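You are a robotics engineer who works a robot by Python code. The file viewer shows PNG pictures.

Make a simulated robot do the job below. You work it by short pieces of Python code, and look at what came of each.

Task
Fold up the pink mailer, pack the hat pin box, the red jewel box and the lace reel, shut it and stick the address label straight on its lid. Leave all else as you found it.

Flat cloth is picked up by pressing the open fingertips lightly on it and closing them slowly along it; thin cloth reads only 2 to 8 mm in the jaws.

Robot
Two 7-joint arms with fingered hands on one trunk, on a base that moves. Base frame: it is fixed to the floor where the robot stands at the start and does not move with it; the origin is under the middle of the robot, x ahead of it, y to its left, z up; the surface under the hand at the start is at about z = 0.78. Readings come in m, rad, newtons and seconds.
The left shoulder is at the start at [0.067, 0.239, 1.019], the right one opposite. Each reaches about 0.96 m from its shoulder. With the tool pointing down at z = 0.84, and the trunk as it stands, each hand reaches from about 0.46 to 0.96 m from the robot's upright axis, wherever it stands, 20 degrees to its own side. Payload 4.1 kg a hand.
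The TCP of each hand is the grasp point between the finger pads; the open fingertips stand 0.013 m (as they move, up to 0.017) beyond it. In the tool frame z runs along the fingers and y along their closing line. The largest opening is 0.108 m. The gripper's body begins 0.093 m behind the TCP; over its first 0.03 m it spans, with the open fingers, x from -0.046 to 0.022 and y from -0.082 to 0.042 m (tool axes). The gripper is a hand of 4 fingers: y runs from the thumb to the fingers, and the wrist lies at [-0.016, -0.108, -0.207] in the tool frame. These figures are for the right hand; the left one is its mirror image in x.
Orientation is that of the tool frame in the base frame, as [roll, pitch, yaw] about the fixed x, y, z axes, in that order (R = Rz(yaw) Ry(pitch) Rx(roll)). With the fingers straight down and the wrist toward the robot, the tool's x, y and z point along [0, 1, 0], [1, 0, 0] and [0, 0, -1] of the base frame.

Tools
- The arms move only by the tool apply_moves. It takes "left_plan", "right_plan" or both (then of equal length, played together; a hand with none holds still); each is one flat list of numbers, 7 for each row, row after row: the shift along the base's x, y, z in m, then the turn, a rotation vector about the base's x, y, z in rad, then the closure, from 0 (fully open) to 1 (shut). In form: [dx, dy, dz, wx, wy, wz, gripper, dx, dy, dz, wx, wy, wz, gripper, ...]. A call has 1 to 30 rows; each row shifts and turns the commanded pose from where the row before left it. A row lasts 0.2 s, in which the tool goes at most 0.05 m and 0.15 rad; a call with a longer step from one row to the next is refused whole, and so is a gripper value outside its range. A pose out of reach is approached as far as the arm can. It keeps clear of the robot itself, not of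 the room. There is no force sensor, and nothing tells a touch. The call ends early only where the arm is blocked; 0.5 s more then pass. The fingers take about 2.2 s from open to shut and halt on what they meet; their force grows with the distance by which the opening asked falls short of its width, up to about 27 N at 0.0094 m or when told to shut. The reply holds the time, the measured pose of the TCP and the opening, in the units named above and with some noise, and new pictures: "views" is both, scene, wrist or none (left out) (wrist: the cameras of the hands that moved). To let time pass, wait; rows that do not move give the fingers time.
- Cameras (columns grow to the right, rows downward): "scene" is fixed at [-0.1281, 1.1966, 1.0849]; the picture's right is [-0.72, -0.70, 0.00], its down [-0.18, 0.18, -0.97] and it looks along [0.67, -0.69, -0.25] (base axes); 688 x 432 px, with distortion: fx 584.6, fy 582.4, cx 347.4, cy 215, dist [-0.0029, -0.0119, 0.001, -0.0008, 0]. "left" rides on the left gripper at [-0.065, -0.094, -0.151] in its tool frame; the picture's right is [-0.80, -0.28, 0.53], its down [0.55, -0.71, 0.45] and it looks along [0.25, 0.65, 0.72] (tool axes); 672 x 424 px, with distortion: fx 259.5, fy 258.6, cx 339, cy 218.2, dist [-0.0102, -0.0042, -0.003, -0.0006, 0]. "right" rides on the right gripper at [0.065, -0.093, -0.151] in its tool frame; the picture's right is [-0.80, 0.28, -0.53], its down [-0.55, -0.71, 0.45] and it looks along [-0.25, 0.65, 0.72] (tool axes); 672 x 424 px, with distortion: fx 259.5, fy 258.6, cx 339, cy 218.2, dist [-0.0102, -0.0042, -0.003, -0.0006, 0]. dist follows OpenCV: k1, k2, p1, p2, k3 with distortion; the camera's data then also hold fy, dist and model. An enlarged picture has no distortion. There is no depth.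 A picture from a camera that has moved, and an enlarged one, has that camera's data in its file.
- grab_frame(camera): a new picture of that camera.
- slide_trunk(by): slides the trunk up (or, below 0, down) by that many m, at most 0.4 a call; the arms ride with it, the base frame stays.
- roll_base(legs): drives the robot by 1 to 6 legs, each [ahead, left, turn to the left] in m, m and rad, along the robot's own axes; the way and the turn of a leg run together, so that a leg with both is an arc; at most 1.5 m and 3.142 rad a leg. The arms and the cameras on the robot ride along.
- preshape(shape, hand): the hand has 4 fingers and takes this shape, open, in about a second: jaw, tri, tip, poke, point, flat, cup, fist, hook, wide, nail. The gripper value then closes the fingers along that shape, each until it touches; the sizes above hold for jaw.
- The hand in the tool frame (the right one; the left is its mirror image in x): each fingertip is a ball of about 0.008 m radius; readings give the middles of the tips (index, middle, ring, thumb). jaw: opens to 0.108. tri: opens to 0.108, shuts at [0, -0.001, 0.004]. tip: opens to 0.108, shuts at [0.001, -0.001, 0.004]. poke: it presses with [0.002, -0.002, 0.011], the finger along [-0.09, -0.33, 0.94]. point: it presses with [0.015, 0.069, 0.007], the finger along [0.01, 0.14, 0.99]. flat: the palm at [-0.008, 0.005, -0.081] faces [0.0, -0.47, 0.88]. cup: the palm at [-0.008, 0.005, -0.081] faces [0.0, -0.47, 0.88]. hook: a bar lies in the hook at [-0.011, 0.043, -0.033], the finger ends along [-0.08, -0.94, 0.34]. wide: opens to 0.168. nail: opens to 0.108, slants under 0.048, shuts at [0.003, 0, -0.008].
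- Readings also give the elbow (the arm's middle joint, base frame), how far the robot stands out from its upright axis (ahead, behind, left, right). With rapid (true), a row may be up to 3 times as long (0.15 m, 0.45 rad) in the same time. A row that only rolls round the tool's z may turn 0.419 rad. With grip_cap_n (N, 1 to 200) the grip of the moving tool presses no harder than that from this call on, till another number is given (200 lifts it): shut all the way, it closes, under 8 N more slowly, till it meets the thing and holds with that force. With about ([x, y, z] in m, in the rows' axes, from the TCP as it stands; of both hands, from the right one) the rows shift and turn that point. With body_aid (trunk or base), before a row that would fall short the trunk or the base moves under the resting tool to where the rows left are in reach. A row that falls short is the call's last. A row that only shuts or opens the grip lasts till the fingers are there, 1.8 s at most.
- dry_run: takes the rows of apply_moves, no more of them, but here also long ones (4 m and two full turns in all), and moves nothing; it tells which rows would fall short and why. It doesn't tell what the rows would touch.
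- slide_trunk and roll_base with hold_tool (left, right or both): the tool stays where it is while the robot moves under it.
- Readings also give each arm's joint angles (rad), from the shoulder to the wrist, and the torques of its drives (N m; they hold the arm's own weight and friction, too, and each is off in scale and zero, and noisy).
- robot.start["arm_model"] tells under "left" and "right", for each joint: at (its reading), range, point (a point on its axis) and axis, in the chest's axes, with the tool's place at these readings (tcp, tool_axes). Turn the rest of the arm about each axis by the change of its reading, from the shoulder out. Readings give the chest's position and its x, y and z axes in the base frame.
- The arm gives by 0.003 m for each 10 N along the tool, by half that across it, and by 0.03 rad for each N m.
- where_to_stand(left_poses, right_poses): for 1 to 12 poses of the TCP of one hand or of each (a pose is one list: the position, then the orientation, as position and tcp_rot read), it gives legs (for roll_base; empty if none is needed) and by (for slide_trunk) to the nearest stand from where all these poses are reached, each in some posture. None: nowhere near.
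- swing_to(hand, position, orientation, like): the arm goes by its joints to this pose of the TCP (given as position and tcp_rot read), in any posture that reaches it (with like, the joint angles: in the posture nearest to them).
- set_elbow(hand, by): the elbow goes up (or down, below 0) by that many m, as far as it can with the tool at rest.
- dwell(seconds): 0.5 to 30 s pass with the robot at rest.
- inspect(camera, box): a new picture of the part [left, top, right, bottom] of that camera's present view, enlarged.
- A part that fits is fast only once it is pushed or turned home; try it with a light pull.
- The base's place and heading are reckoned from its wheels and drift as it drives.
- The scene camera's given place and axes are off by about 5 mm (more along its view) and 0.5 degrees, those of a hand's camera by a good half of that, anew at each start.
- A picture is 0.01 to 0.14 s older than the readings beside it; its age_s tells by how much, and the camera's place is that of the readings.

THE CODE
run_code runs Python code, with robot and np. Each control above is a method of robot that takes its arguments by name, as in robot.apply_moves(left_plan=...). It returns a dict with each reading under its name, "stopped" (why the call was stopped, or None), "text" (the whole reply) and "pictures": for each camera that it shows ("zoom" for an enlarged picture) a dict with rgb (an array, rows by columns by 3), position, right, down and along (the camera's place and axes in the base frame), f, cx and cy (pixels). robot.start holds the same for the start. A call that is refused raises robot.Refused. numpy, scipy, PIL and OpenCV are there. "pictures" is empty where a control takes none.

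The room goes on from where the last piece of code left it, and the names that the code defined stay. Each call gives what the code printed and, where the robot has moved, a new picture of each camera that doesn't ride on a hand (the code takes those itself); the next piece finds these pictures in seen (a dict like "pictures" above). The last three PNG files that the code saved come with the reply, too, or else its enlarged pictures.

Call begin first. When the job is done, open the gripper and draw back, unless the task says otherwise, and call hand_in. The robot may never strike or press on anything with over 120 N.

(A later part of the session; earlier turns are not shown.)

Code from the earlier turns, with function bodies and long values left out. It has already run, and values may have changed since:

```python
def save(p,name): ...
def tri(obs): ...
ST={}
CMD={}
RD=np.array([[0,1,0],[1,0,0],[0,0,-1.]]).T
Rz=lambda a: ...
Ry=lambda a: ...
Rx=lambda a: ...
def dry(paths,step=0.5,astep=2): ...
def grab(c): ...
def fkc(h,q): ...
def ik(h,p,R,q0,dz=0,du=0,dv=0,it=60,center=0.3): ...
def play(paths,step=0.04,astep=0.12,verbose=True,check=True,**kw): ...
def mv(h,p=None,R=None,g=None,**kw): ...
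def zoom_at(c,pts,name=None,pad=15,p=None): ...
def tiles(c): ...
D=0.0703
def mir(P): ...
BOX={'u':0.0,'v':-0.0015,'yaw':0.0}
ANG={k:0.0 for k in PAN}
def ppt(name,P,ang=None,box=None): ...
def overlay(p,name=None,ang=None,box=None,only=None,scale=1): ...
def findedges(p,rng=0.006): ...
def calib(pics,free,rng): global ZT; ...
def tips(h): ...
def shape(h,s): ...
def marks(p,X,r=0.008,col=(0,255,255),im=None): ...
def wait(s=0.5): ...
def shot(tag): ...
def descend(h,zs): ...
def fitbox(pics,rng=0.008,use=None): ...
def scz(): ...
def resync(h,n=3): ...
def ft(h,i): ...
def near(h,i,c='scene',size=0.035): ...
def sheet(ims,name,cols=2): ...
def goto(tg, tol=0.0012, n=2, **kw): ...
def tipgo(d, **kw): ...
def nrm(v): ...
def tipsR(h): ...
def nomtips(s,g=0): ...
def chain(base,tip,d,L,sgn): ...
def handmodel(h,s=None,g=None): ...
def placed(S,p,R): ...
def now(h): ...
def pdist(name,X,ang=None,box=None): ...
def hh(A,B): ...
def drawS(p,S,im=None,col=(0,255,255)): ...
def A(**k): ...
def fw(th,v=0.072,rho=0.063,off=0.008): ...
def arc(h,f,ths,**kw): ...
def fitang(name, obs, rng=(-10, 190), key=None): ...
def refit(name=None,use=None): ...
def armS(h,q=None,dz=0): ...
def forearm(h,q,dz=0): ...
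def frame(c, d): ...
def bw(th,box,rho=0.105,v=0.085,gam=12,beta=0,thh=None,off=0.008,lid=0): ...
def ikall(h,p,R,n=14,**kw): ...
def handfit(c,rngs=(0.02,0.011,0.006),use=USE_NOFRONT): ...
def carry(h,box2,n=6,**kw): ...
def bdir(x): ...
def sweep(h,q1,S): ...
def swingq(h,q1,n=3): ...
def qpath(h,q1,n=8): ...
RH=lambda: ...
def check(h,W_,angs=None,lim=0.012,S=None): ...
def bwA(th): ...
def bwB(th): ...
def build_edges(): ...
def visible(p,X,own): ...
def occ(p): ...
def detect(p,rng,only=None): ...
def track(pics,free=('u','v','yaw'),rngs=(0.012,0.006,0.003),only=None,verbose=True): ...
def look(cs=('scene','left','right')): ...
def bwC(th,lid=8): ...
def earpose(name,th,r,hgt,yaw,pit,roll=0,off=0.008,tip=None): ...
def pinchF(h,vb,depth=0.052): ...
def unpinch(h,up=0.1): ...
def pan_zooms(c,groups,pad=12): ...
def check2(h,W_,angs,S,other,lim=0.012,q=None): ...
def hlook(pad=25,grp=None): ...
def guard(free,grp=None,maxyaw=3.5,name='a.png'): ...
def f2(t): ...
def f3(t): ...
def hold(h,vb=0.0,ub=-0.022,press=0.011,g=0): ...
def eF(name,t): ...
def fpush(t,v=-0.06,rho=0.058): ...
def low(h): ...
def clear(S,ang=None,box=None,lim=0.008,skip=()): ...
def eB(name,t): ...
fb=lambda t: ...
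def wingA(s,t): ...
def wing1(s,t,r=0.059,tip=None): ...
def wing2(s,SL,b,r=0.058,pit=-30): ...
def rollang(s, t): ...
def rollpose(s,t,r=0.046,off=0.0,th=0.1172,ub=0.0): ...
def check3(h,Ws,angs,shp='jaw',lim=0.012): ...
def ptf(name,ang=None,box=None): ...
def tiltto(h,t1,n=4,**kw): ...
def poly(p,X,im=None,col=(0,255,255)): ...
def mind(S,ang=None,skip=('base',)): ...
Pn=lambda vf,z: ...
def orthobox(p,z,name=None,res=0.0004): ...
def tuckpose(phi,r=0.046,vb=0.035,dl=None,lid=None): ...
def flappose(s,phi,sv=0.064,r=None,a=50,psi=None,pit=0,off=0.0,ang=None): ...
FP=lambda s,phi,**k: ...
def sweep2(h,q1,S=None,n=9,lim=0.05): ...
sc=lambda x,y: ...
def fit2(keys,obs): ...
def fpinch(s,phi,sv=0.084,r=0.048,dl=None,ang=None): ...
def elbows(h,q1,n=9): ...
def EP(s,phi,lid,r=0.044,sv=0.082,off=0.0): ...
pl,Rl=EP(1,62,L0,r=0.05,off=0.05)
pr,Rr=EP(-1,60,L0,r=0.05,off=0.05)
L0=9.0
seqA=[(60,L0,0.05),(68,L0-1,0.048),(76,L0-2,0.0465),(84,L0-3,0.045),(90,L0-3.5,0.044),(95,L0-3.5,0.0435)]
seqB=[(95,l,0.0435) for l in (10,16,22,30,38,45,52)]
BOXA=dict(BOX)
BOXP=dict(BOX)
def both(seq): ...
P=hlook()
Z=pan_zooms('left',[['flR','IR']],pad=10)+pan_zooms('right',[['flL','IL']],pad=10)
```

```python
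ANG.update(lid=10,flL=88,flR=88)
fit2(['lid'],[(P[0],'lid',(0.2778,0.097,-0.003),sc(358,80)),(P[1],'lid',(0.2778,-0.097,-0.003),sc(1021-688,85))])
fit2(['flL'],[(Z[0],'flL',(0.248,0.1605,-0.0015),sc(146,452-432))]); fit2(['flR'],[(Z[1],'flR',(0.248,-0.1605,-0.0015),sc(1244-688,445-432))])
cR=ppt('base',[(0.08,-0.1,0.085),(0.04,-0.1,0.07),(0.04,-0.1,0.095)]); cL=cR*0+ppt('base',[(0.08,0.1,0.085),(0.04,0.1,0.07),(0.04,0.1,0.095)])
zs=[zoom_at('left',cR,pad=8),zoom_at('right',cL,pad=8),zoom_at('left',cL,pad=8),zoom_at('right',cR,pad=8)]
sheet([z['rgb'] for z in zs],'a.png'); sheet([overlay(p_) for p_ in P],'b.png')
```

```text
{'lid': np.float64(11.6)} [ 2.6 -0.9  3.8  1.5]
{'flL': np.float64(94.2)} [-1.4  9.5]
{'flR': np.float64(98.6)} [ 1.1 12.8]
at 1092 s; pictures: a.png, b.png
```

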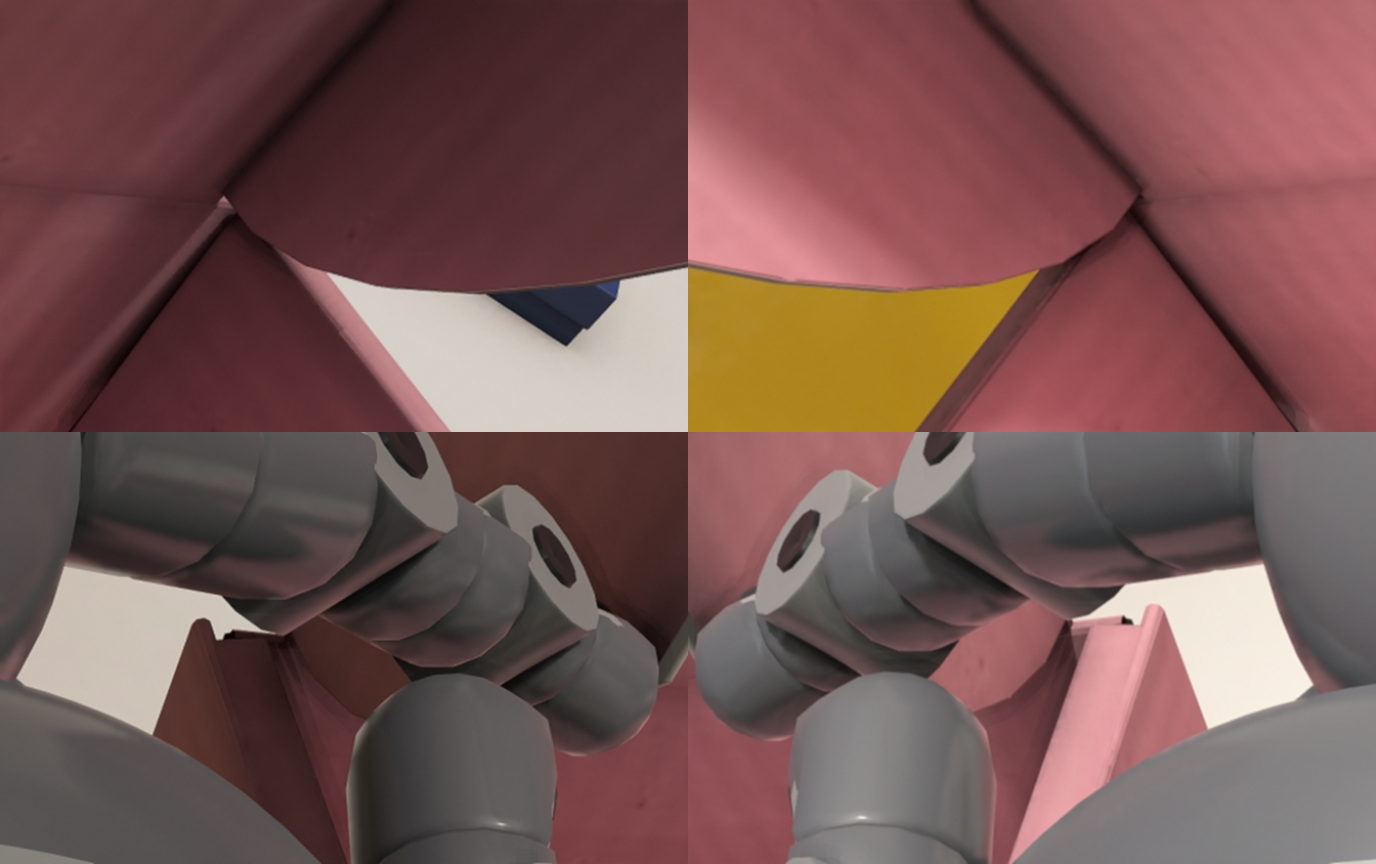

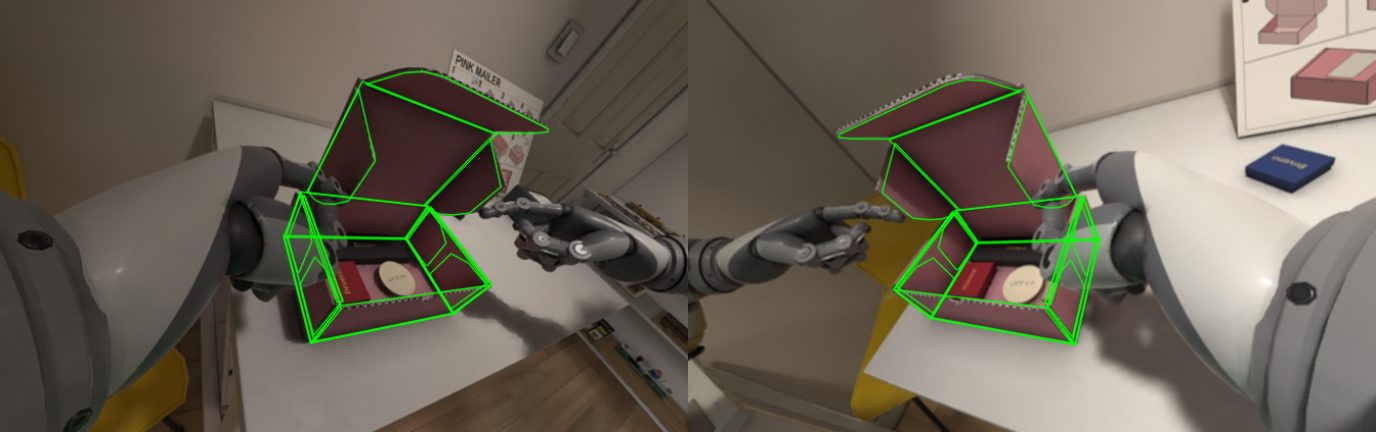

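```python
play({h:[(CMD[h][0]+[0,s*0.03,0],None,None),(CMD[h][0]+[0,s*0.08,0.02],None,None)] for s,h in ((1,'left'),(-1,'right'))},step=0.008); wait()
shape('left','tip'); mv('left',g=0.36,verbose=False); print(tipsR('left'))
ANG.update(lid=10,flL=65,flR=63)
P=look()
track(P,free=('u','v','yaw','lid','flL','flR','tuck'),rngs=(0.008,0.005,0.003),only=['flL','flR','tuck','F','SL','SR'])
sheet([overlay(p_) for p_ in P],'a.png')
TT=tipsR('left').copy()
def drive(phi,lid,r=0.042,sv=0.088,gap=0.0,off=0.0,rt=0.02,zd=(0.15,-1,-0.1)):
    a=A(flL=phi,lid=lid); Th=ppt('flL',[(0.1428+sv,0.097+r,-0.011-off)],a)[0]
    dist=np.linalg.norm(TT[0]-TT[3]); I0=ppt('tuck',[(0.2778+rt,0,-0.011-gap)],a)[0]; R0=ptf('base')[0]; ev_=R0[:,1]
    dv=(Th-I0)@ev_; perp=np.linalg.norm((Th-I0)-dv*ev_); vi=dv-np.sqrt(max(dist**2-perp**2,1e-6)); Ix=I0+vi*ev_
    y=nrm(Ix-Th); z=R0@np.array(zd); z=nrm(z-(z@y)*y); Rw=np.c_[np.cross(y,z),y,z]
    yt=nrm(TT[0]-TT[3]); zt=nrm(np.array([0,0,1.])-yt[2]*yt); Rt_=np.c_[np.cross(yt,zt),yt,zt]
    R=Rw@Rt_.T; return Th-R@TT[3],R,vi
q=np.array(ST['left_joint angles']); S=handmodel('left')
for phi,lid,gap in ((64,10,0.004),(95,10,0.004),(95,14,0),(95,30,0),(95,42,0),(95,52,0)):
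    p,R,vi=drive(phi,lid,gap=gap); q,e,m,el=ik('left',p,R,q,center=0.03); X=np.vstack([placed(S,p,R),forearm('left',q)])
    print(phi,lid,'vi %.3f e%.3f m%.2f'%(vi,e,m),el,q,R[:,2],clear(X,A(flL=phi,lid=lid),lim=0.012))
```

```text
left at [-0.067   0.2808  0.9156] err mm [ 2.1 -1.1 -0.3] rot [ 0.005  0.003 -0.003] w 0.1039
right at [-0.0743 -0.1049  0.9171] err mm [-0.4  1.5  1.2] rot [ 0.004 -0.004 -0.002] w 0.1038
[[ 0.0001  0.0412  0.0043]
 [-0.01   -0.0039 -0.0507]
 [-0.0273 -0.0079 -0.0605]
 [-0.0034 -0.0424  0.0036]]
n 211 med 0.48 {'u': -0.0029, 'v': 0.088, 'yaw': -0.2, 'lid': 8.7, 'flL': 75.9, 'flR': 71.4, 'tuck': 52.9} {'tuck': 91, 'SR': 12, 'F': 31, 'flL': 29, 'flR': 32, 'SL': 9}
64 10 vi 0.086 e0.000 m0.86 [-0.3069  0.4885  1.0045] [ 0.7961  0.9246 -0.9299  1.1654 -0.0358  1.151   1.3642] [ 0.0643 -0.8786 -0.4732] ['tuck~index tip 4', 'tuck~index 9', 'flL~thumb tip 4', 'flL~thumb 9']
95 10 vi 0.073 e0.000 m0.95 [-0.3164  0.4868  0.9868] [ 0.7421  0.9025 -0.9054  1.2416  0.0368  1.0619  1.4098] [ 0.0452 -0.9202 -0.3889] ['tuck~index tip 4', 'tuck~index 9', 'flL~thumb tip 0', 'flL~thumb 7']
95 14 vi 0.064 e0.000 m0.94 [-0.3146  0.4942  1.0021] [ 0.773   0.9399 -0.9404  1.2682 -0.0344  1.0624  1.3714] [ 0.0511 -0.8744 -0.4825] ['tuck~index tip -0', 'tuck~index 6', 'tuck~middle 12', 'flL~thumb tip 0', 'flL~thumb 7']
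95 30 vi 0.064 e0.000 m0.89 [-0.3379  0.5009  0.9802] [ 0.6727  0.9362 -0.8632  1.3371 -0.0857  1.1144  1.1074] [ 0.1556 -0.8789 -0.4509] ['lid~middle 12', 'tuck~index tip -0', 'tuck~index 6', 'tuck~middle 12', 'flL~thumb tip 0', 'flL~thumb 7']
95 42 vi 0.064 e0.000 m0.83 [-0.3504  0.501   0.9656] [ 0.6171  0.9216 -0.8294  1.3497 -0.1337  1.1791  0.9122] [ 0.2199 -0.8827 -0.4154] ['lid~middle 11', 'tuck~index tip -0', 'tuck~index 6', 'tuck~middle 12', 'flL~thumb tip -0', 'flL~thumb 7']
95 52 vi 0.064 e0.000 m0.77 [-0.3572  0.4991  0.9555] [ 0.5855  0.9064 -0.8178  1.3392 -0.1779  1.241   0.7482] [ 0.2649 -0.8856 -0.3814] ['lid~middle 10', 'tuck~index tip -0', 'tuck~index 6', 'tuck~middle 11', 'flL~thumb tip -0', 'flL~thumb 6']
at 1098 s; pictures: scene, a.png
```

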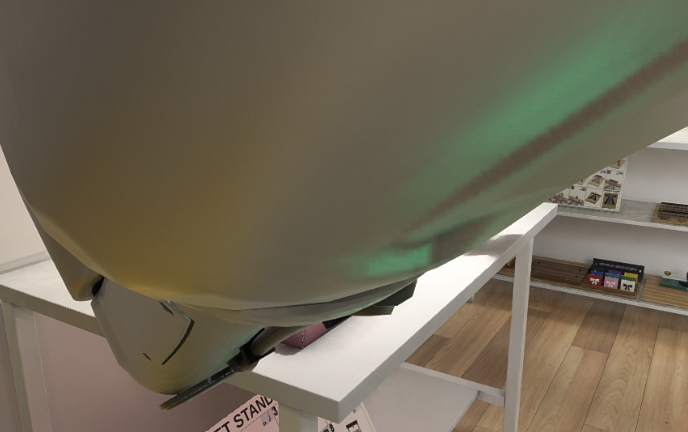

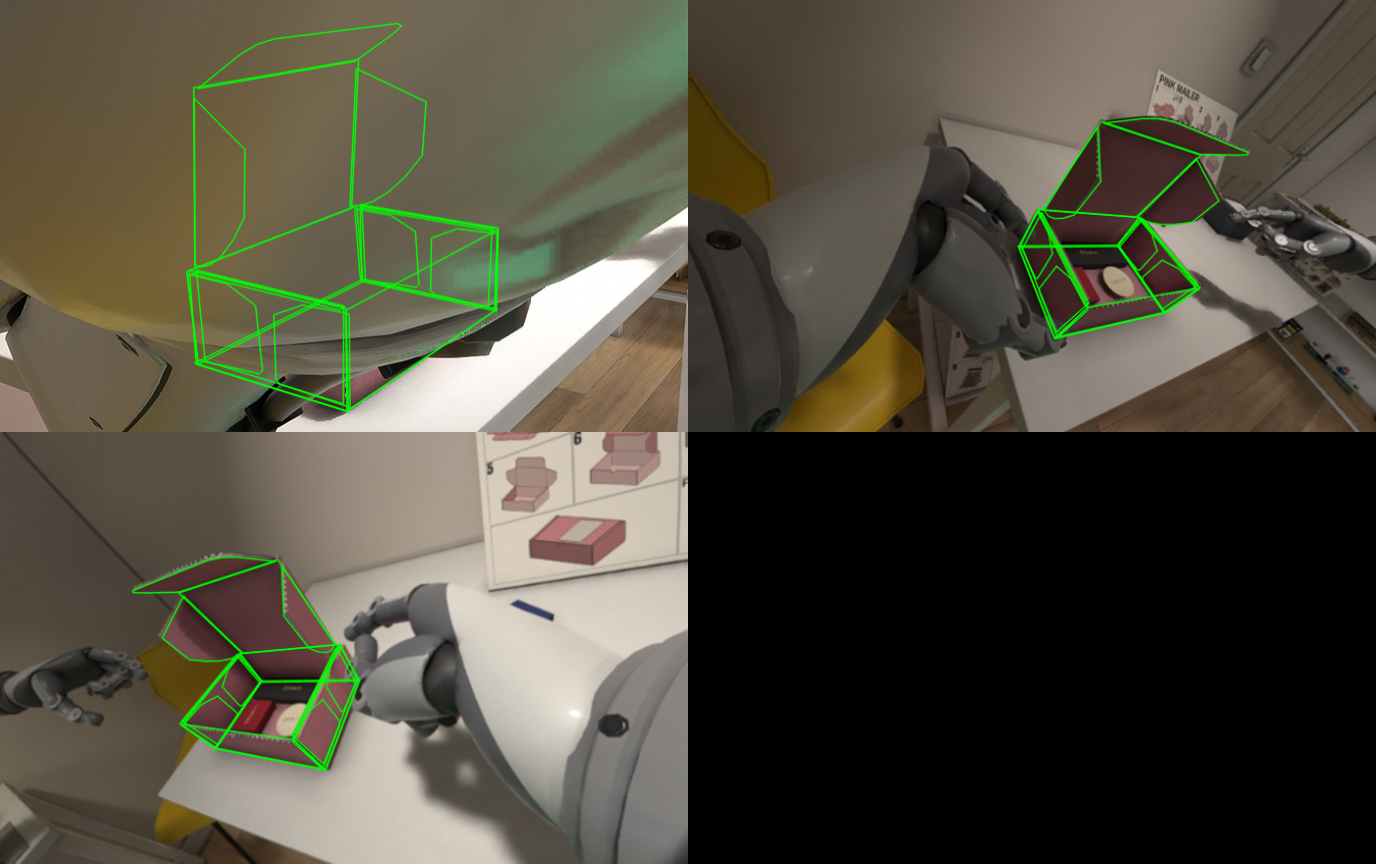

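```python
L0=ANG['lid']; BOXP=dict(BOX)
pl,Rl,_=drive(76,L0,gap=0.007,off=0.012,r=0.045); pr,Rr=EP(-1,71,L0,r=0.046,sv=0.085,off=0.013)
print(dry({'left':[(pl+[0,0.08,0.0],Rl,None),(pl,Rl,None)]+[(*drive(93,l)[:2],None) for l in (10,30,52)]}))
play({'left':[(CMD['left'][0]+[0.03,0.03,0.03],None,None),(pl+[0,0.08,0.005],Rl,None)]},step=0.03); low('left')
play({'left':[(pl+[0,0.035,0.003],Rl,None)],'right':[(pr+[0,-0.03,0],Rr,None)]},step=0.025,verbose=False)
goto({'left':(pl,Rl),'right':(pr,Rr)},step=0.015); low('left'); low('right')
P=look(); Z=pan_zooms('right',[['flL','tuck']],pad=15)
track(P+Z,free=('u','v','yaw','lid','flL','flR','tuck'),rngs=(0.005,0.003),only=['flL','flR','tuck','F','SL','SR'])
sheet([overlay(p_) for p_ in P]+[Z[0]['rgb']],'a.png')
print(clear(now('left'),lim=0.02),clear(now('right'),lim=0.02))
```

```text
every row is in reach
left at [0.0429 0.2852 0.9835] err mm [ 0.9 -1.5  0.8] rot [ 0.004 -0.003  0.001] w 0.0717
left elbow [-0.3256  0.5083  1.0107] lowest arm part over table 9.000 [0.77, 0.984, -0.956, 1.04, 0.145, 1.323, 1.395]
left at [0.0418 0.2059 0.9775] err [-0.2 -0.8 -0.2]
right at [-0.039  -0.0573  0.9228] err [-0.4 -0.6 -0.5]
left elbow [-0.3207  0.4966  0.9953] lowest arm part over table 9.000 [0.747, 0.934, -0.93, 1.216, 0.113, 1.119, 1.36]
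right elbow [-0.2394 -0.4455  1.2782] lowest arm part over table 0.956 [1.765, 1.031, -2.082, 2.159, 2.702, 0.49, 0.318]
n 257 med 0.49 {'u': -0.0052, 'v': 0.0873, 'yaw': 0.4, 'lid': 7.8, 'flL': 66.2, 'flR': 71.1, 'tuck': 54.1} {'tuck': 112, 'SR': 9, 'flR': 48, 'flL': 54, 'F': 24, 'SL': 3}
['lid~index tip 17', 'tuck~index tip 9', 'tuck~index 16', 'flL~thumb tip 9', 'flL~thumb 15'] ['flR~index tip 13', 'flR~index 19']
at 1105 s; pictures: scene, a.png
```

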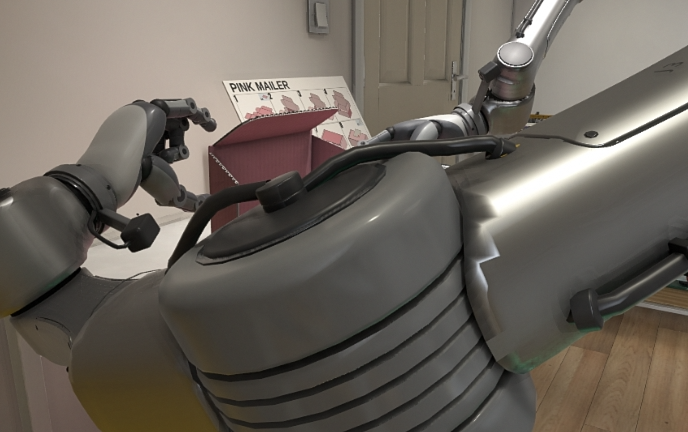

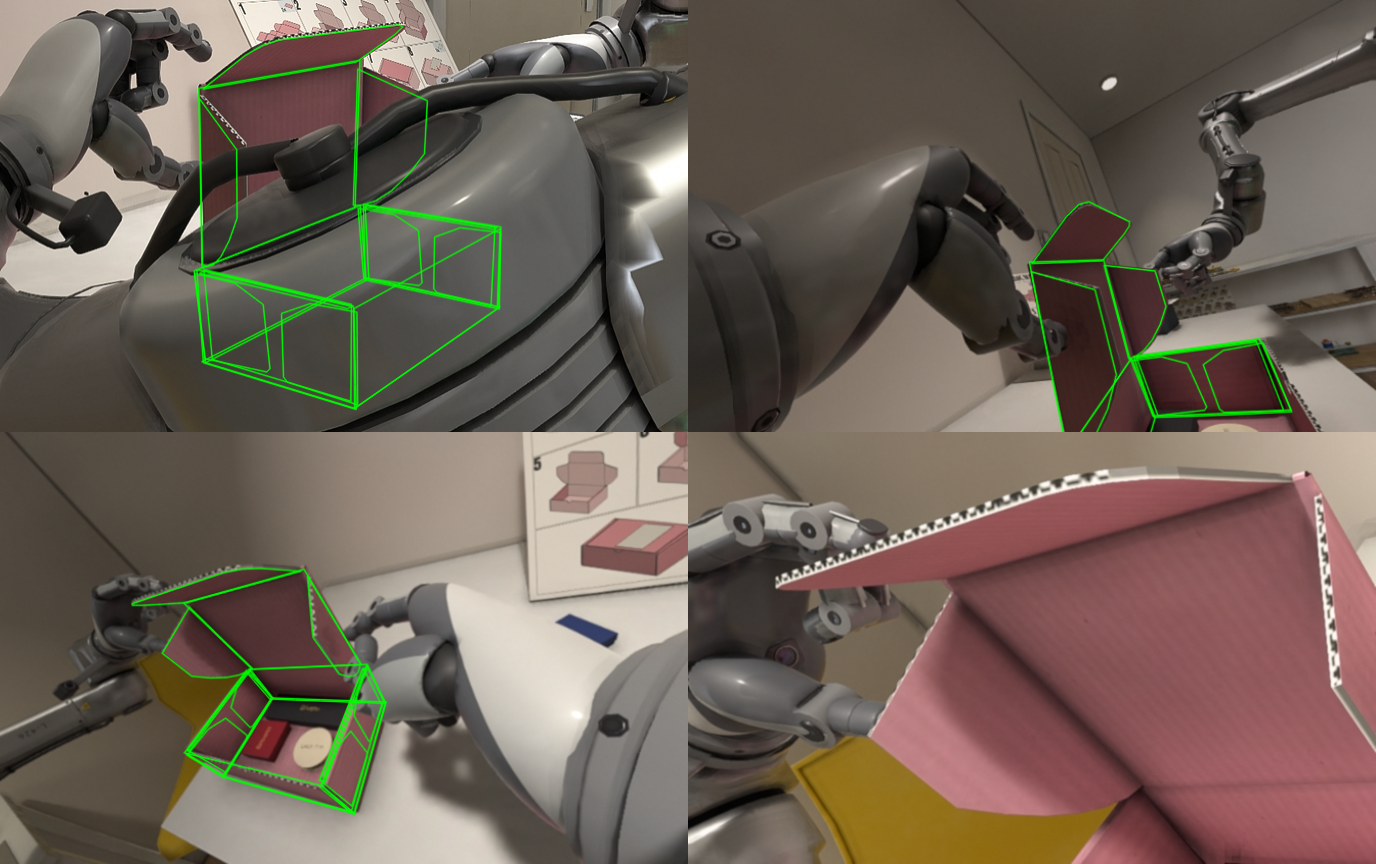

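```python
BOX.update(BOXP); ANG.update(flL=76,tuck=53.5)
def pair(seq):
    keep=dict(BOX); BOX.update(BOXP); tk=ANG['tuck']; ANG['tuck']=53.5
    W_={'left':[(*drive(fl,l,gap=g,r=r)[:2],None) for fl,fr,l,g,r in seq],'right':[(*EP(-1,fr,l,r=r-0.002,sv=0.085),None) for fl,fr,l,g,r in seq]}
    BOX.update(keep); ANG['tuck']=tk; return W_
play(pair([(74,69,8.5,0.007,0.045),(83,80,8.5,0.006,0.043),(92,91,8.5,0.005,0.042)]),step=0.004,verbose=False); wait()
play(pair([(92,91,10,0.0,0.042),(92,91,16,-0.001,0.042),(92,91,22,-0.001,0.042),(92,91,28,-0.001,0.042)]),step=0.005); wait()
ANG.update(lid=26,flL=94,flR=94,tuck=56)
P=look(); Z=pan_zooms('right',[['flL','IL']],pad=10)
track(P+Z,free=('u','v','yaw','lid','tuck'),rngs=(0.012,0.008,0.004,0.003),only=['flL','flR','tuck','F','SL','SR'])
sheet([overlay(p_) for p_ in P]+[z['rgb'] for z in Z],'a.png'); low('right'); low('left')
```

```text
left at [-0.0001  0.1771  0.9581] err mm [-0.4  1.4  1.6] rot [0.    0.003 0.005] w 0.0682
right at [-0.0646 -0.0298  0.9005] err mm [ 2.2 -0.8 -2.4] rot [ 0.003 -0.002 -0.003] w 0.0
n 228 med 0.50 {'u': -0.0049, 'v': 0.088, 'yaw': -0.8, 'lid': 26.2, 'tuck': 61.1} {'tuck': 101, 'SR': 6, 'flR': 31, 'F': 55, 'flL': 19, 'SL': 11}
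right elbow [-0.2207 -0.423   1.2663] lowest arm part over table 0.933 [1.738, 0.949, -2.084, 2.204, 2.747, 0.616, 0.271]
left elbow [-0.3396  0.5131  0.9958] lowest arm part over table 9.000 [0.702, 0.981, -0.908, 1.377, -0.065, 1.07, 1.127]
at 1110 s; pictures: scene, a.png
```

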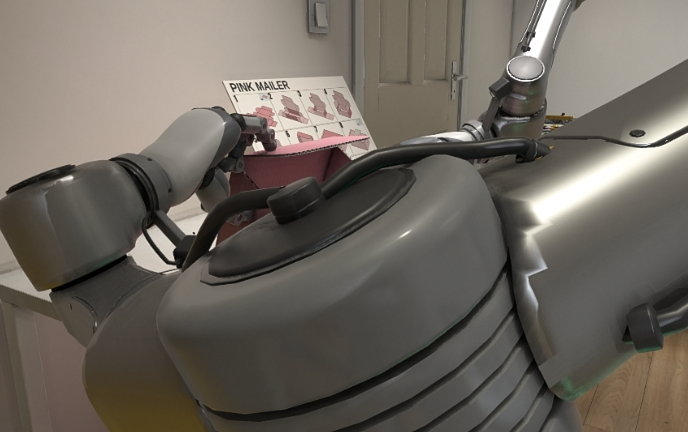

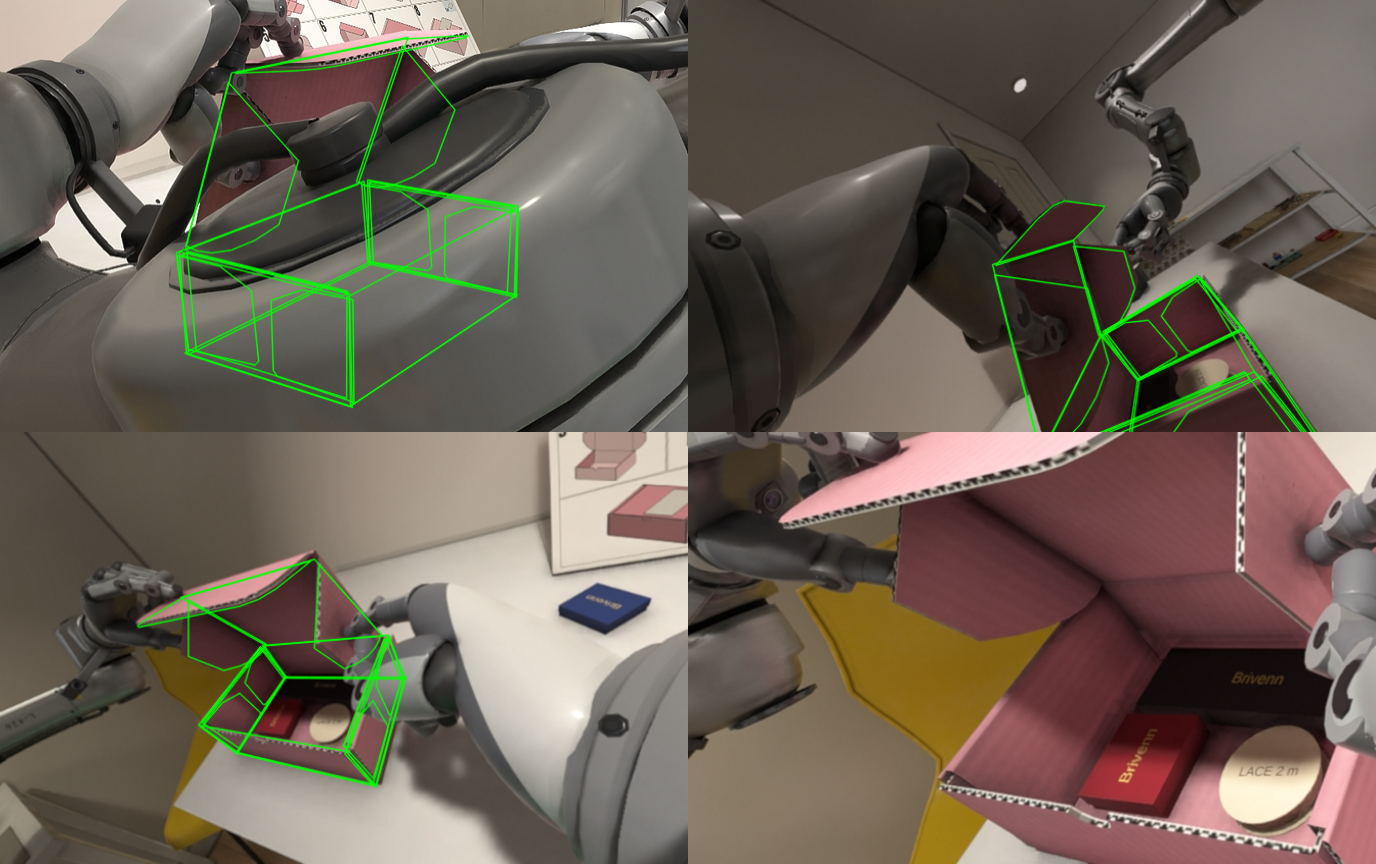

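```python
play(pair([(92,91,34,-0.001,0.042),(92,91,40,-0.001,0.041),(91,90,47,-0.001,0.04),(91,90,54,-0.001,0.039)]),step=0.005); wait()
ANG.update(lid=50,flL=92,flR=92,tuck=64)
P=look(); Z=pan_zooms('right',[['flR','IR']],pad=10)+pan_zooms('left',[['flL','IL']],pad=10)
track(P+Z,free=('u','v','yaw','lid','tuck'),rngs=(0.012,0.008,0.004,0.003),only=['flL','flR','tuck','F','SL','SR'])
sheet([overlay(p_) for p_ in P[1:]]+[z['rgb'] for z in Z],'a.png'); low('right'); low('left')
```

```text
left at [-0.0373  0.1773  0.9176] err mm [-1.3  2.   1.9] rot [0.002 0.    0.003] w 0.0691
right at [-0.0844 -0.0305  0.8678] err mm [ 0.  -0.8 -0.1] rot [ 0.002  0.002 -0.002] w 0.1035
n 179 med 0.48 {'u': -0.0037, 'v': 0.0908, 'yaw': -0.9, 'lid': 52.1, 'tuck': 61.3} {'SL': 20, 'tuck': 72, 'SR': 10, 'flR': 30, 'F': 42}
right elbow [-0.2136 -0.4257  1.2326] lowest arm part over table 0.901 [1.651, 0.927, -2.084, 2.218, 2.702, 0.681, 0.243]
left elbow [-0.3634  0.5136  0.9663] lowest arm part over table 9.000 [0.583, 0.953, -0.824, 1.407, -0.215, 1.18, 0.695]
at 1114 s; pictures: scene, a.png
```

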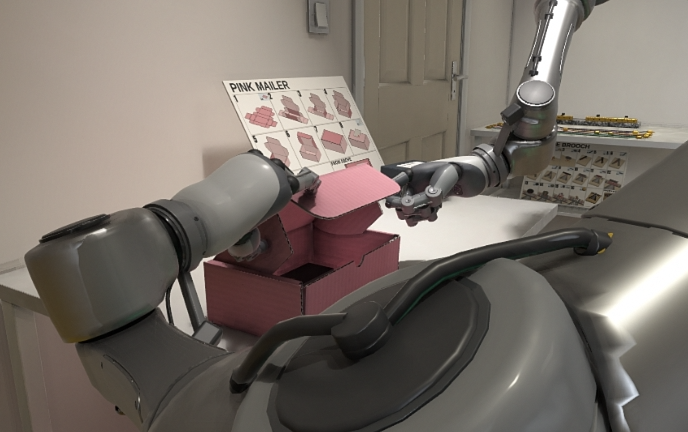

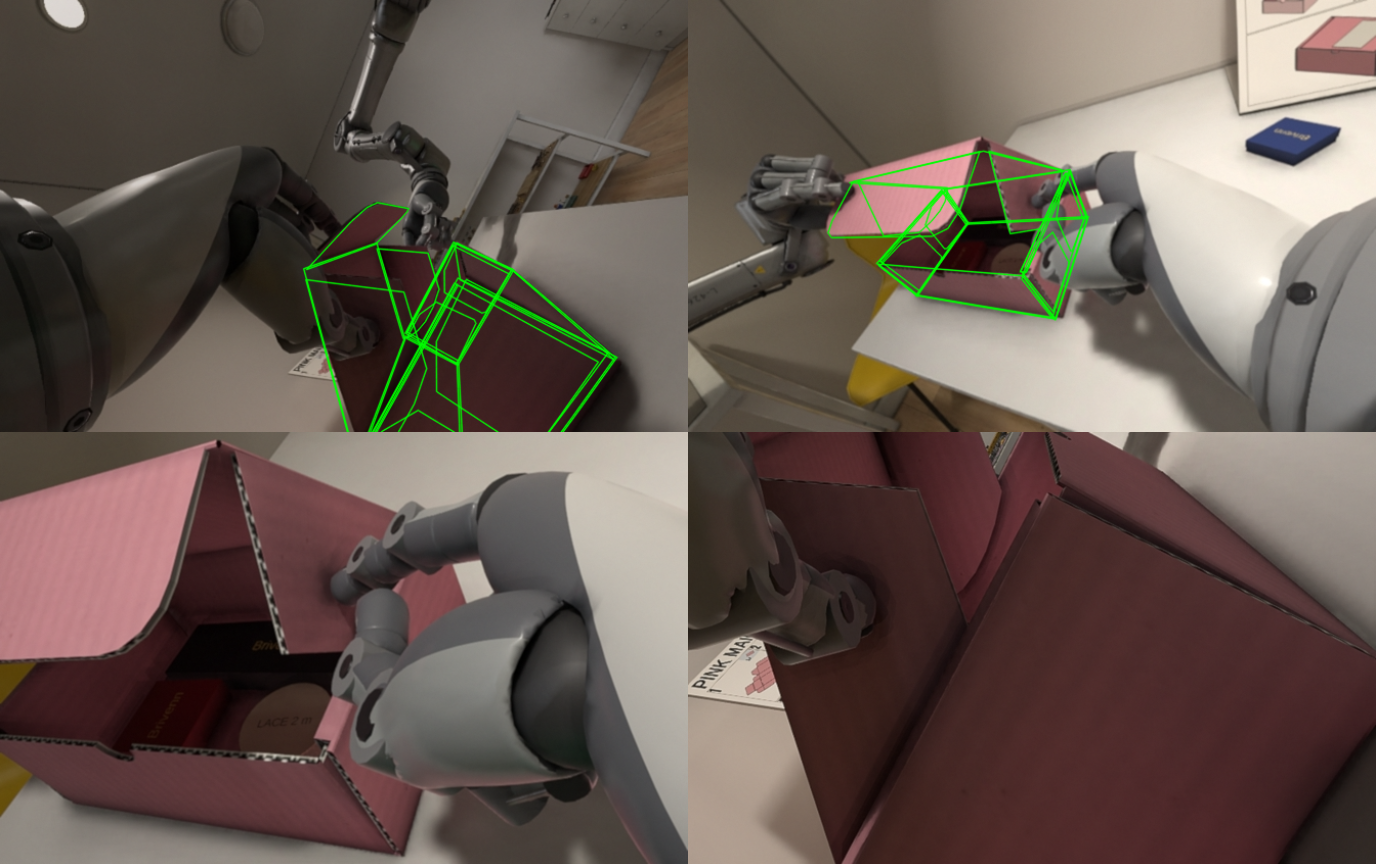

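```python
keep=dict(BOX); BOX.update(BOXP); ANG['tuck']=53.5
WLs=[drive(91,l,gap=-0.001,r=0.039,off=o)[:2] for l,o in ((54,0.006),(54,0.011),(46,0.011),(38,0.011),(30,0.012))]
BOX.update(keep)
pr,Rr=CMD['right']
play({'left':[(*w,None) for w in WLs],'right':[(pr+[0,-d,0],None,None) for d in (0.006,0.011,0.02,0.03,0.04)]},step=0.006); wait()
play({'left':[(CMD['left'][0]+[0,0.03,0.015],None,None),(CMD['left'][0]+[-0.01,0.08,0.03],None,None)],'right':[(pr+[0,-0.05,0.01],None,None),(pr+[0,-0.08,0.04],None,None)]},step=0.02); wait()
ANG.update(lid=40,flL=89,flR=89,tuck=56)
P=look()
track(P,free=('u','v','yaw','lid','tuck'),rngs=(0.02,0.012,0.008,0.004,0.003),only=['flL','flR','tuck','F','SL','SR'])
sheet([overlay(p_) for p_ in P]+[P[2]['rgb']],'a.png'); low('right'); low('left')
```

```text
left at [-0.0028  0.1873  0.9549] err mm [-0.9 -0.   0.2] rot [0.002 0.006 0.003] w 0.0711
right at [-0.0829 -0.0695  0.8674] err mm [ 1.5  0.2 -0.5] rot [ 0.001 -0.003  0.003] w 0.1035
left at [-0.0157  0.2681  0.9865] err mm [-3.8  0.7  1.8] rot [0.002 0.004 0.005] w 0.0711
right at [-0.0826 -0.109   0.9059] err mm [ 1.8  0.7 -2. ] rot [ 0.001 -0.003  0.003] w 0.1035
n 91 med 0.51 {'u': -0.0038, 'v': 0.0838, 'yaw': -1.4, 'lid': 41.7, 'tuck': 49.1} {'SR': 7, 'flR': 14, 'SL': 9, 'tuck': 22, 'F': 26, 'flL': 8}
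right elbow [-0.2784 -0.5025  1.2626] lowest arm part over table 0.938 [1.689, 1.194, -2.108, 2.278, 2.569, 0.485, 0.293]
left elbow [-0.3629  0.5448  1.0294] lowest arm part over table 9.000 [0.675, 1.117, -0.855, 1.318, -0.047, 1.257, 1.112]
at 1120 s; pictures: scene, a.png
```

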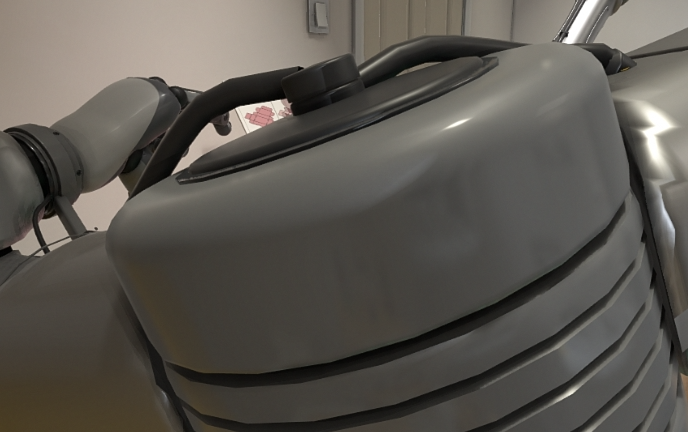

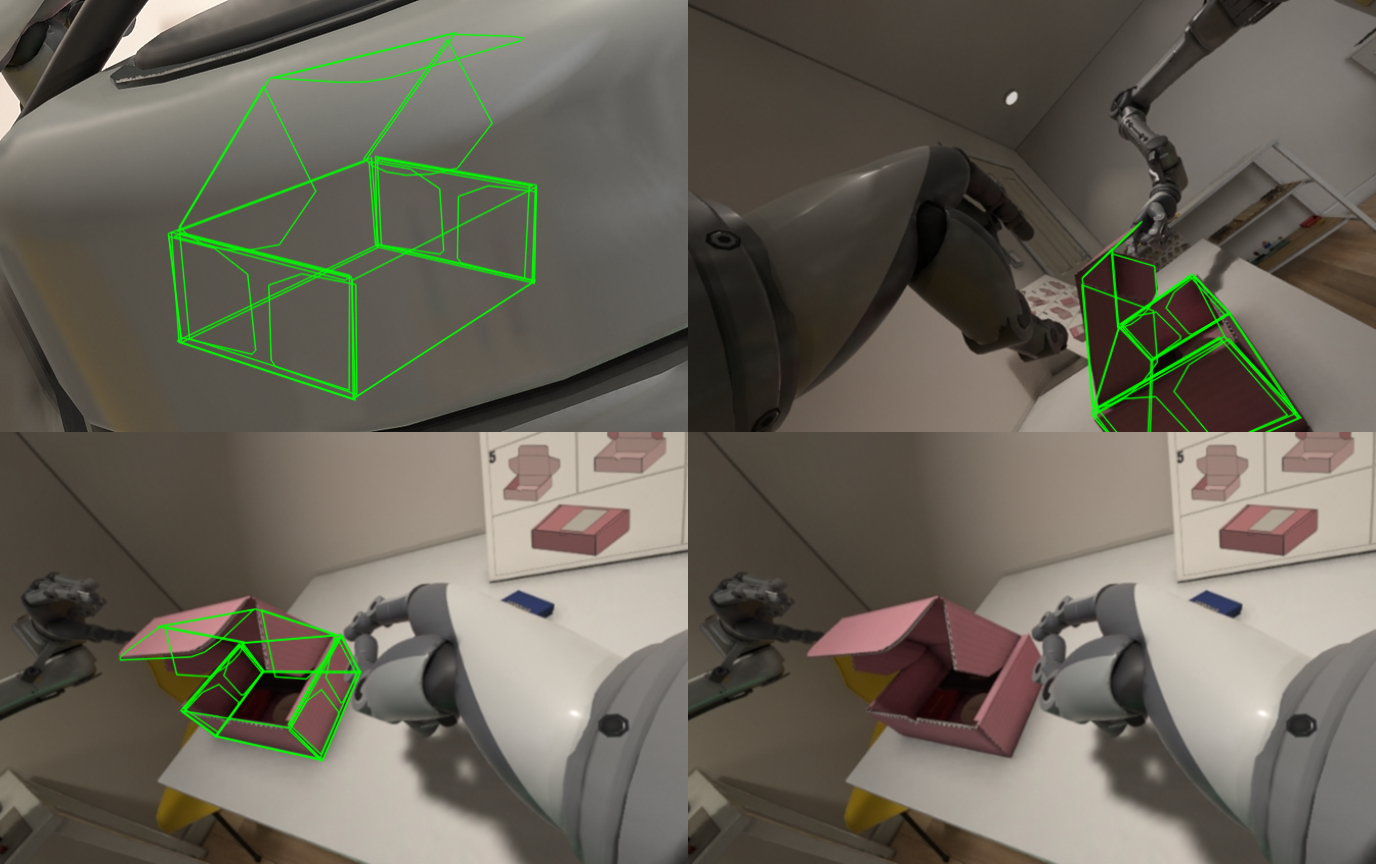

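```python
mv('left',g=0.0,verbose=False); wait(); TB=tipsR('left').copy(); print(TB)
def backstop(gap=0.0,h=0.045,roll=-13):
    d=TB[0]-TB[3]; dy=np.degrees(np.arctan2(d[0],d[1]))
    best=None
    for dyaw in np.arange(-10,10,0.25):
        R=Rz(BOX['yaw']-90+dyaw)@Rx(roll)@RD; e=abs((R@d)@ptf('base')[0][:,0])
        if best is None or e<best[0]: best=(e,R)
    R=best[1]; return ppt('B',[(D+h,0.0,-0.011-gap)])[0]-R@(TB[0]+TB[3])/2,R
pb,Rb=backstop(); print(pb,clear(placed(handmodel('left'),pb,Rb),lim=0.015))
WB=[(np.array([0.03,0.27,1.03]),Rz(-45)@Ry(-30)@Rx(-25)@RD),(np.array([0.11,0.20,1.0]),Rb),(pb+[0.025,0,0.11],Rb),(pb+[0.02,0,0.0],Rb)]
print(dry({'left':[(*w,None) for w in WB]})); check('left',WB,lim=0.04)
```

```text
[[ 0.0007  0.0595  0.0039]
 [-0.0097 -0.0042 -0.0512]
 [-0.0264 -0.0075 -0.059 ]
 [-0.0071 -0.0613  0.0018]]
[0.0828 0.0805 0.8283] ['B~index tip -2', 'B~index -1', 'B~thumb tip 14', 'B~thumb 15', 'lid~index 0']
left hand would fall short: row 2, 3, 4 (row 2: the arm is stretched; short by 0.01 m and 0.087 rad; the last pose is in reach with the trunk moved by -0.05 m; with body_aid the robot looks for a place from which the rows are in reach)
0 [0.03 0.27 1.03] e0.000 m1.05 [] index tip~index tip 350
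1 [0.11 0.2  1.  ] e0.091 m0.00 [] index tip~index tip 263
2 [0.1078 0.0805 0.9383] e0.055 m0.00 [] index tip~index tip 153
3 [0.1028 0.0805 0.8283] e0.067 m0.00 ['B~index tip 18', 'B~index 19', 'B~middle 38', 'B~thumb tip 34', 'B~thumb 35', 'lid~index tip 30', 'lid~index 20', 'lid~middle 38', 'lid~thumb 36', 'flR~index 37', 'table~index tip 37'] index~index tip 159
at 1121 s; pictures: scene
```

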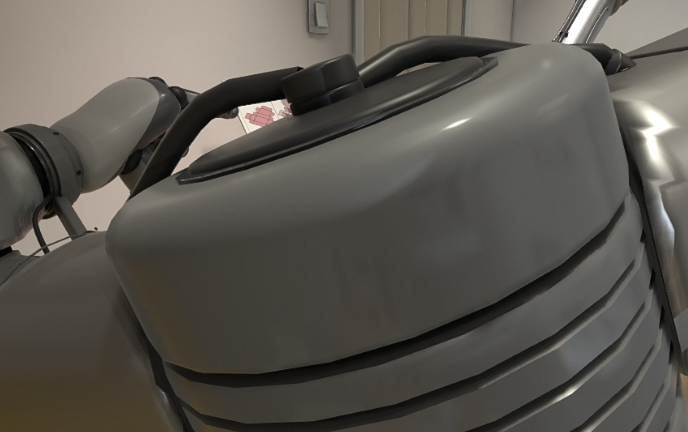

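```python
TB=tipsR('left')*[-1,1,1]
for roll in (-5,-8):
    pb,Rb=backstop(roll=roll,h=0.05); print(roll,pb,clear(placed(handmodel('left'),pb,Rb),lim=0.015))
    WB=[(np.array([0.02,0.27,1.03]),Rz(-45)@Ry(-30)@Rx(-25)@RD),(np.array([0.075,0.21,1.0]),Rz(-80)@RD),(pb+[0.015,0.02,0.11],Rb),(pb+[0.015,0,0.0],Rb)]
    print(dry({'left':[(*w,None) for w in WB]})); check('left',WB,lim=0.025)
```

```text
-5 [0.0765 0.0807 0.8343] ['B~index tip -0', 'B~index -2', 'B~middle 12', 'B~thumb tip -0', 'B~thumb -1', 'lid~index -2', 'lid~middle 12', 'lid~thumb tip 14', 'lid~thumb -1']
every row is in reach
0 [0.02 0.27 1.03] e0.000 m1.04 [] index tip~index tip 348
1 [0.075 0.21  1.   ] e0.000 m0.84 [] index tip~index tip 264
2 [0.0915 0.1007 0.9443] e0.000 m0.77 [] index~index tip 163
3 [0.0915 0.0807 0.8343] e0.000 m0.68 ['B~index tip 15', 'B~index 13', 'B~middle 25', 'B~thumb tip 15', 'B~thumb 14', 'lid~index tip 23', 'lid~index 13', 'lid~middle 25', 'lid~thumb tip 22', 'lid~thumb 14'] index~index tip 151
-8 [0.0767 0.0807 0.8345] ['B~index tip -0', 'B~index -0', 'B~middle 13', 'B~thumb tip -0', 'B~thumb 0', 'lid~index -0', 'lid~middle 13', 'lid~thumb tip 14', 'lid~thumb 0']
every row is in reach
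0 [0.02 0.27 1.03] e0.000 m1.04 [] index tip~index tip 348
1 [0.075 0.21  1.   ] e0.000 m0.84 [] index tip~index tip 264
2 [0.0917 0.1007 0.9445] e0.000 m0.70 [] index tip~index tip 163
3 [0.0917 0.0807 0.8345] e0.000 m0.59 ['B~index tip 15', 'B~index 15', 'B~thumb tip 15', 'B~thumb 15', 'lid~index tip 23', 'lid~index 15', 'lid~thumb tip 23', 'lid~thumb 15'] index~index tip 153
at 1121 s; pictures: scene
```

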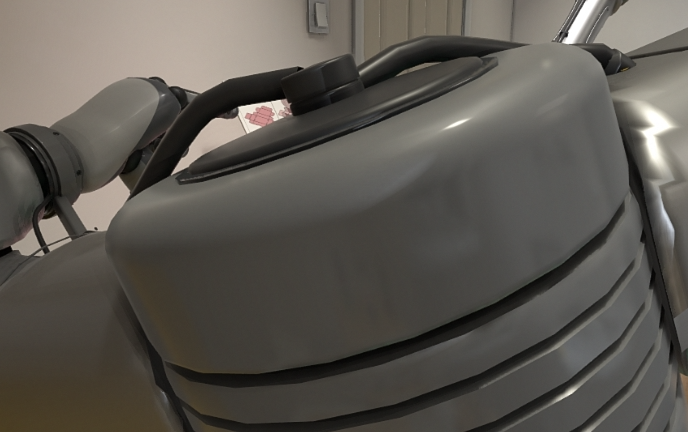

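```python
pb,Rb=backstop(roll=-10,h=0.046)
WB=[(np.array([0.02,0.27,1.03]),Rz(-45)@Ry(-30)@Rx(-25)@RD),(np.array([0.075,0.21,1.0]),Rz(-80)@RD),(pb+[0.017,0.02,0.12],Rb),(pb+[0.017,0,0.0],Rb)]
play({'left':[(*w,None) for w in WB[:3]]},step=0.035); low('left'); play({'left':[(*WB[3],None)]},step=0.02); wait(); low('left')
allb=ppt('base',[(-0.11,0.11,0),(0.08,0.11,0),(0.08,-0.11,0.1),(-0.11,-0.11,0),(-0.11,0.11,0.2),(-0.05,-0.11,0.21)])
GS=zoom_at('scene',allb,pad=5); GR_=zoom_at('right',allb,pad=5); GL=grab('left')
save(GS,'a.png'); save(GR_,'b.png'); save(GL,'c.png')
```

```text
left at [0.0926 0.1001 0.9515] err mm [-1.  -0.6  0.9] rot [ 0.001  0.003 -0.002] w 0.1037
left elbow [-0.1751  0.3303  1.162 ] lowest arm part over table 1.064 [1.491, 0.642, -1.548, 0.695, -0.656, 1.365, 1.854]
left at [0.093  0.0796 0.8309] err mm [-0.5 -1.1  0.3] rot [ 0.001  0.003 -0.002] w 0.1037
left elbow [-0.1753  0.3029  1.0887] lowest arm part over table 0.944 [1.344, 0.506, -1.566, 0.565, -0.665, 1.269, 1.737]
at 1129 s; pictures: scene, a.png, b.png, c.png
```

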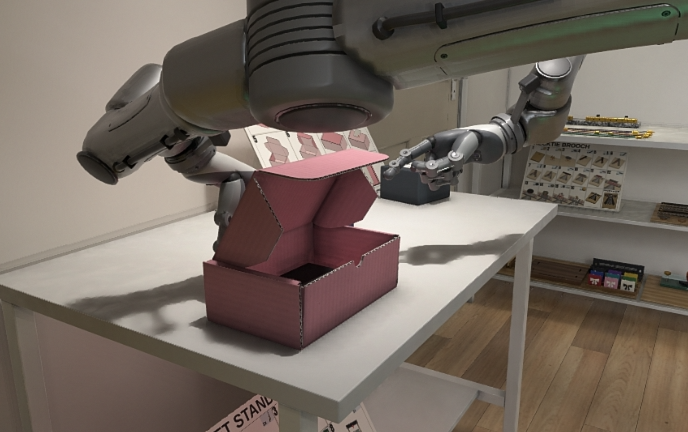

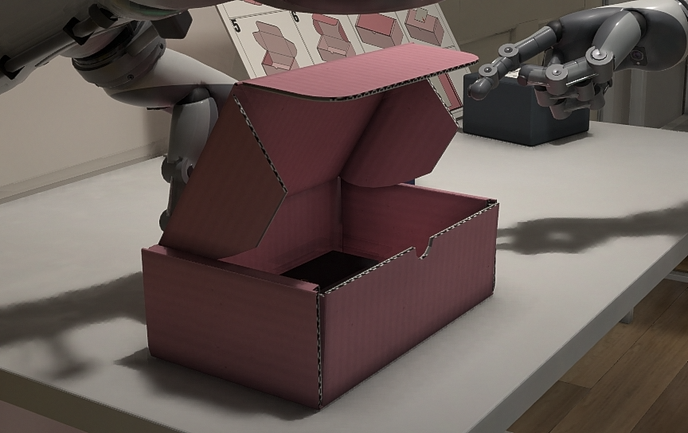

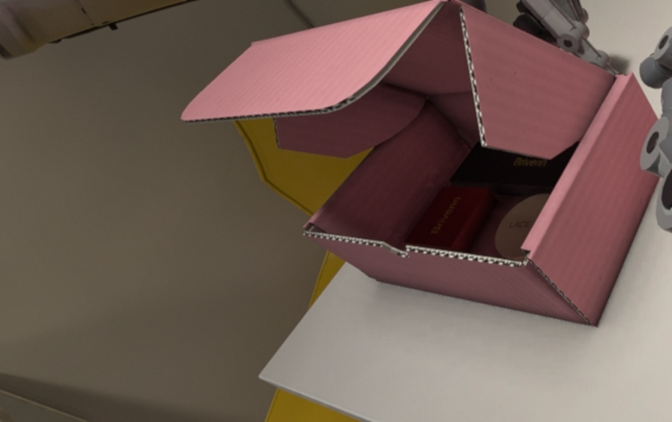

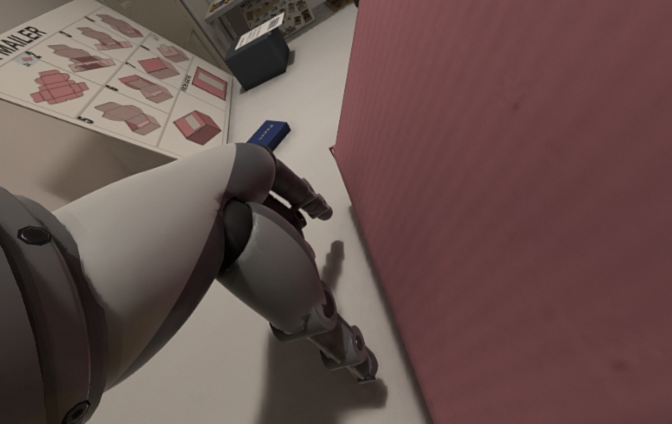

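```python
ANG.update(lid=36,tuck=56,F=88,B=86)
PP=[occ(GS),occ(GR_),occ(GL)]
track(PP,free=('u','v','yaw','lid','tuck','F'),rngs=(0.01,0.006,0.004,0.003),only=['flL','flR','tuck','F','SL','SR'])
R0,t0=ptf('base')
for nm,a,b in [('lidL',(236,83),(252,42)),('F top L',(320,293),(304,231)),('F top R',(497,202),(530,262)),('flL corner',(286,192),(274,119)),('flR corner',(457,128),(483,147))]:
    X,res=tri([(GS,a),(GR_,b)]); print(nm,(X-t0)@R0,res)
print('model',[(ppt(k,[Q])[0]-t0)@R0 for k,Q in [('lid',(0.2778,0.097,-0.003)),('F',(-0.1428,0.105,-0.003)),('flL',(0.248,0.1605,-0.0015))]])
overlay(GS,'a.png',scale=2); overlay(GR_,'b.png',scale=2)
```

```text
n 195 med 0.37 {'u': -0.0061, 'v': 0.0911, 'yaw': -1.0, 'lid': 38.9, 'tuck': 57.1, 'F': 90.5} {'tuck': 62, 'SR': 14, 'F': 54, 'flR': 20, 'SL': 30, 'flL': 9}
lidL [-0.0013  0.0912  0.1858] [array([-0.1, -0.2]), array([0.1, 0.2])]
F top L [-0.0684  0.1016  0.0711] [array([0.6, 0.6]), array([-0.1, -0.7])]
F top R [-0.0674 -0.1136  0.0706] [array([-0., -0.]), array([0. , 0.1])]
flL corner [-0.0323  0.0928  0.1331] [array([ -7.9, -14.7]), array([ 5.1, 13.9])]
flR corner [-0.0389 -0.1029  0.1253] [array([0.1, 0.1]), array([-0.1, -0.2])]
model [array([-0.0007,  0.097 ,  0.1824]), array([-0.0711,  0.105 ,  0.071 ]), array([-0.0369,  0.0981,  0.1208])]
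at 1129 s; pictures: a.png, b.png
```

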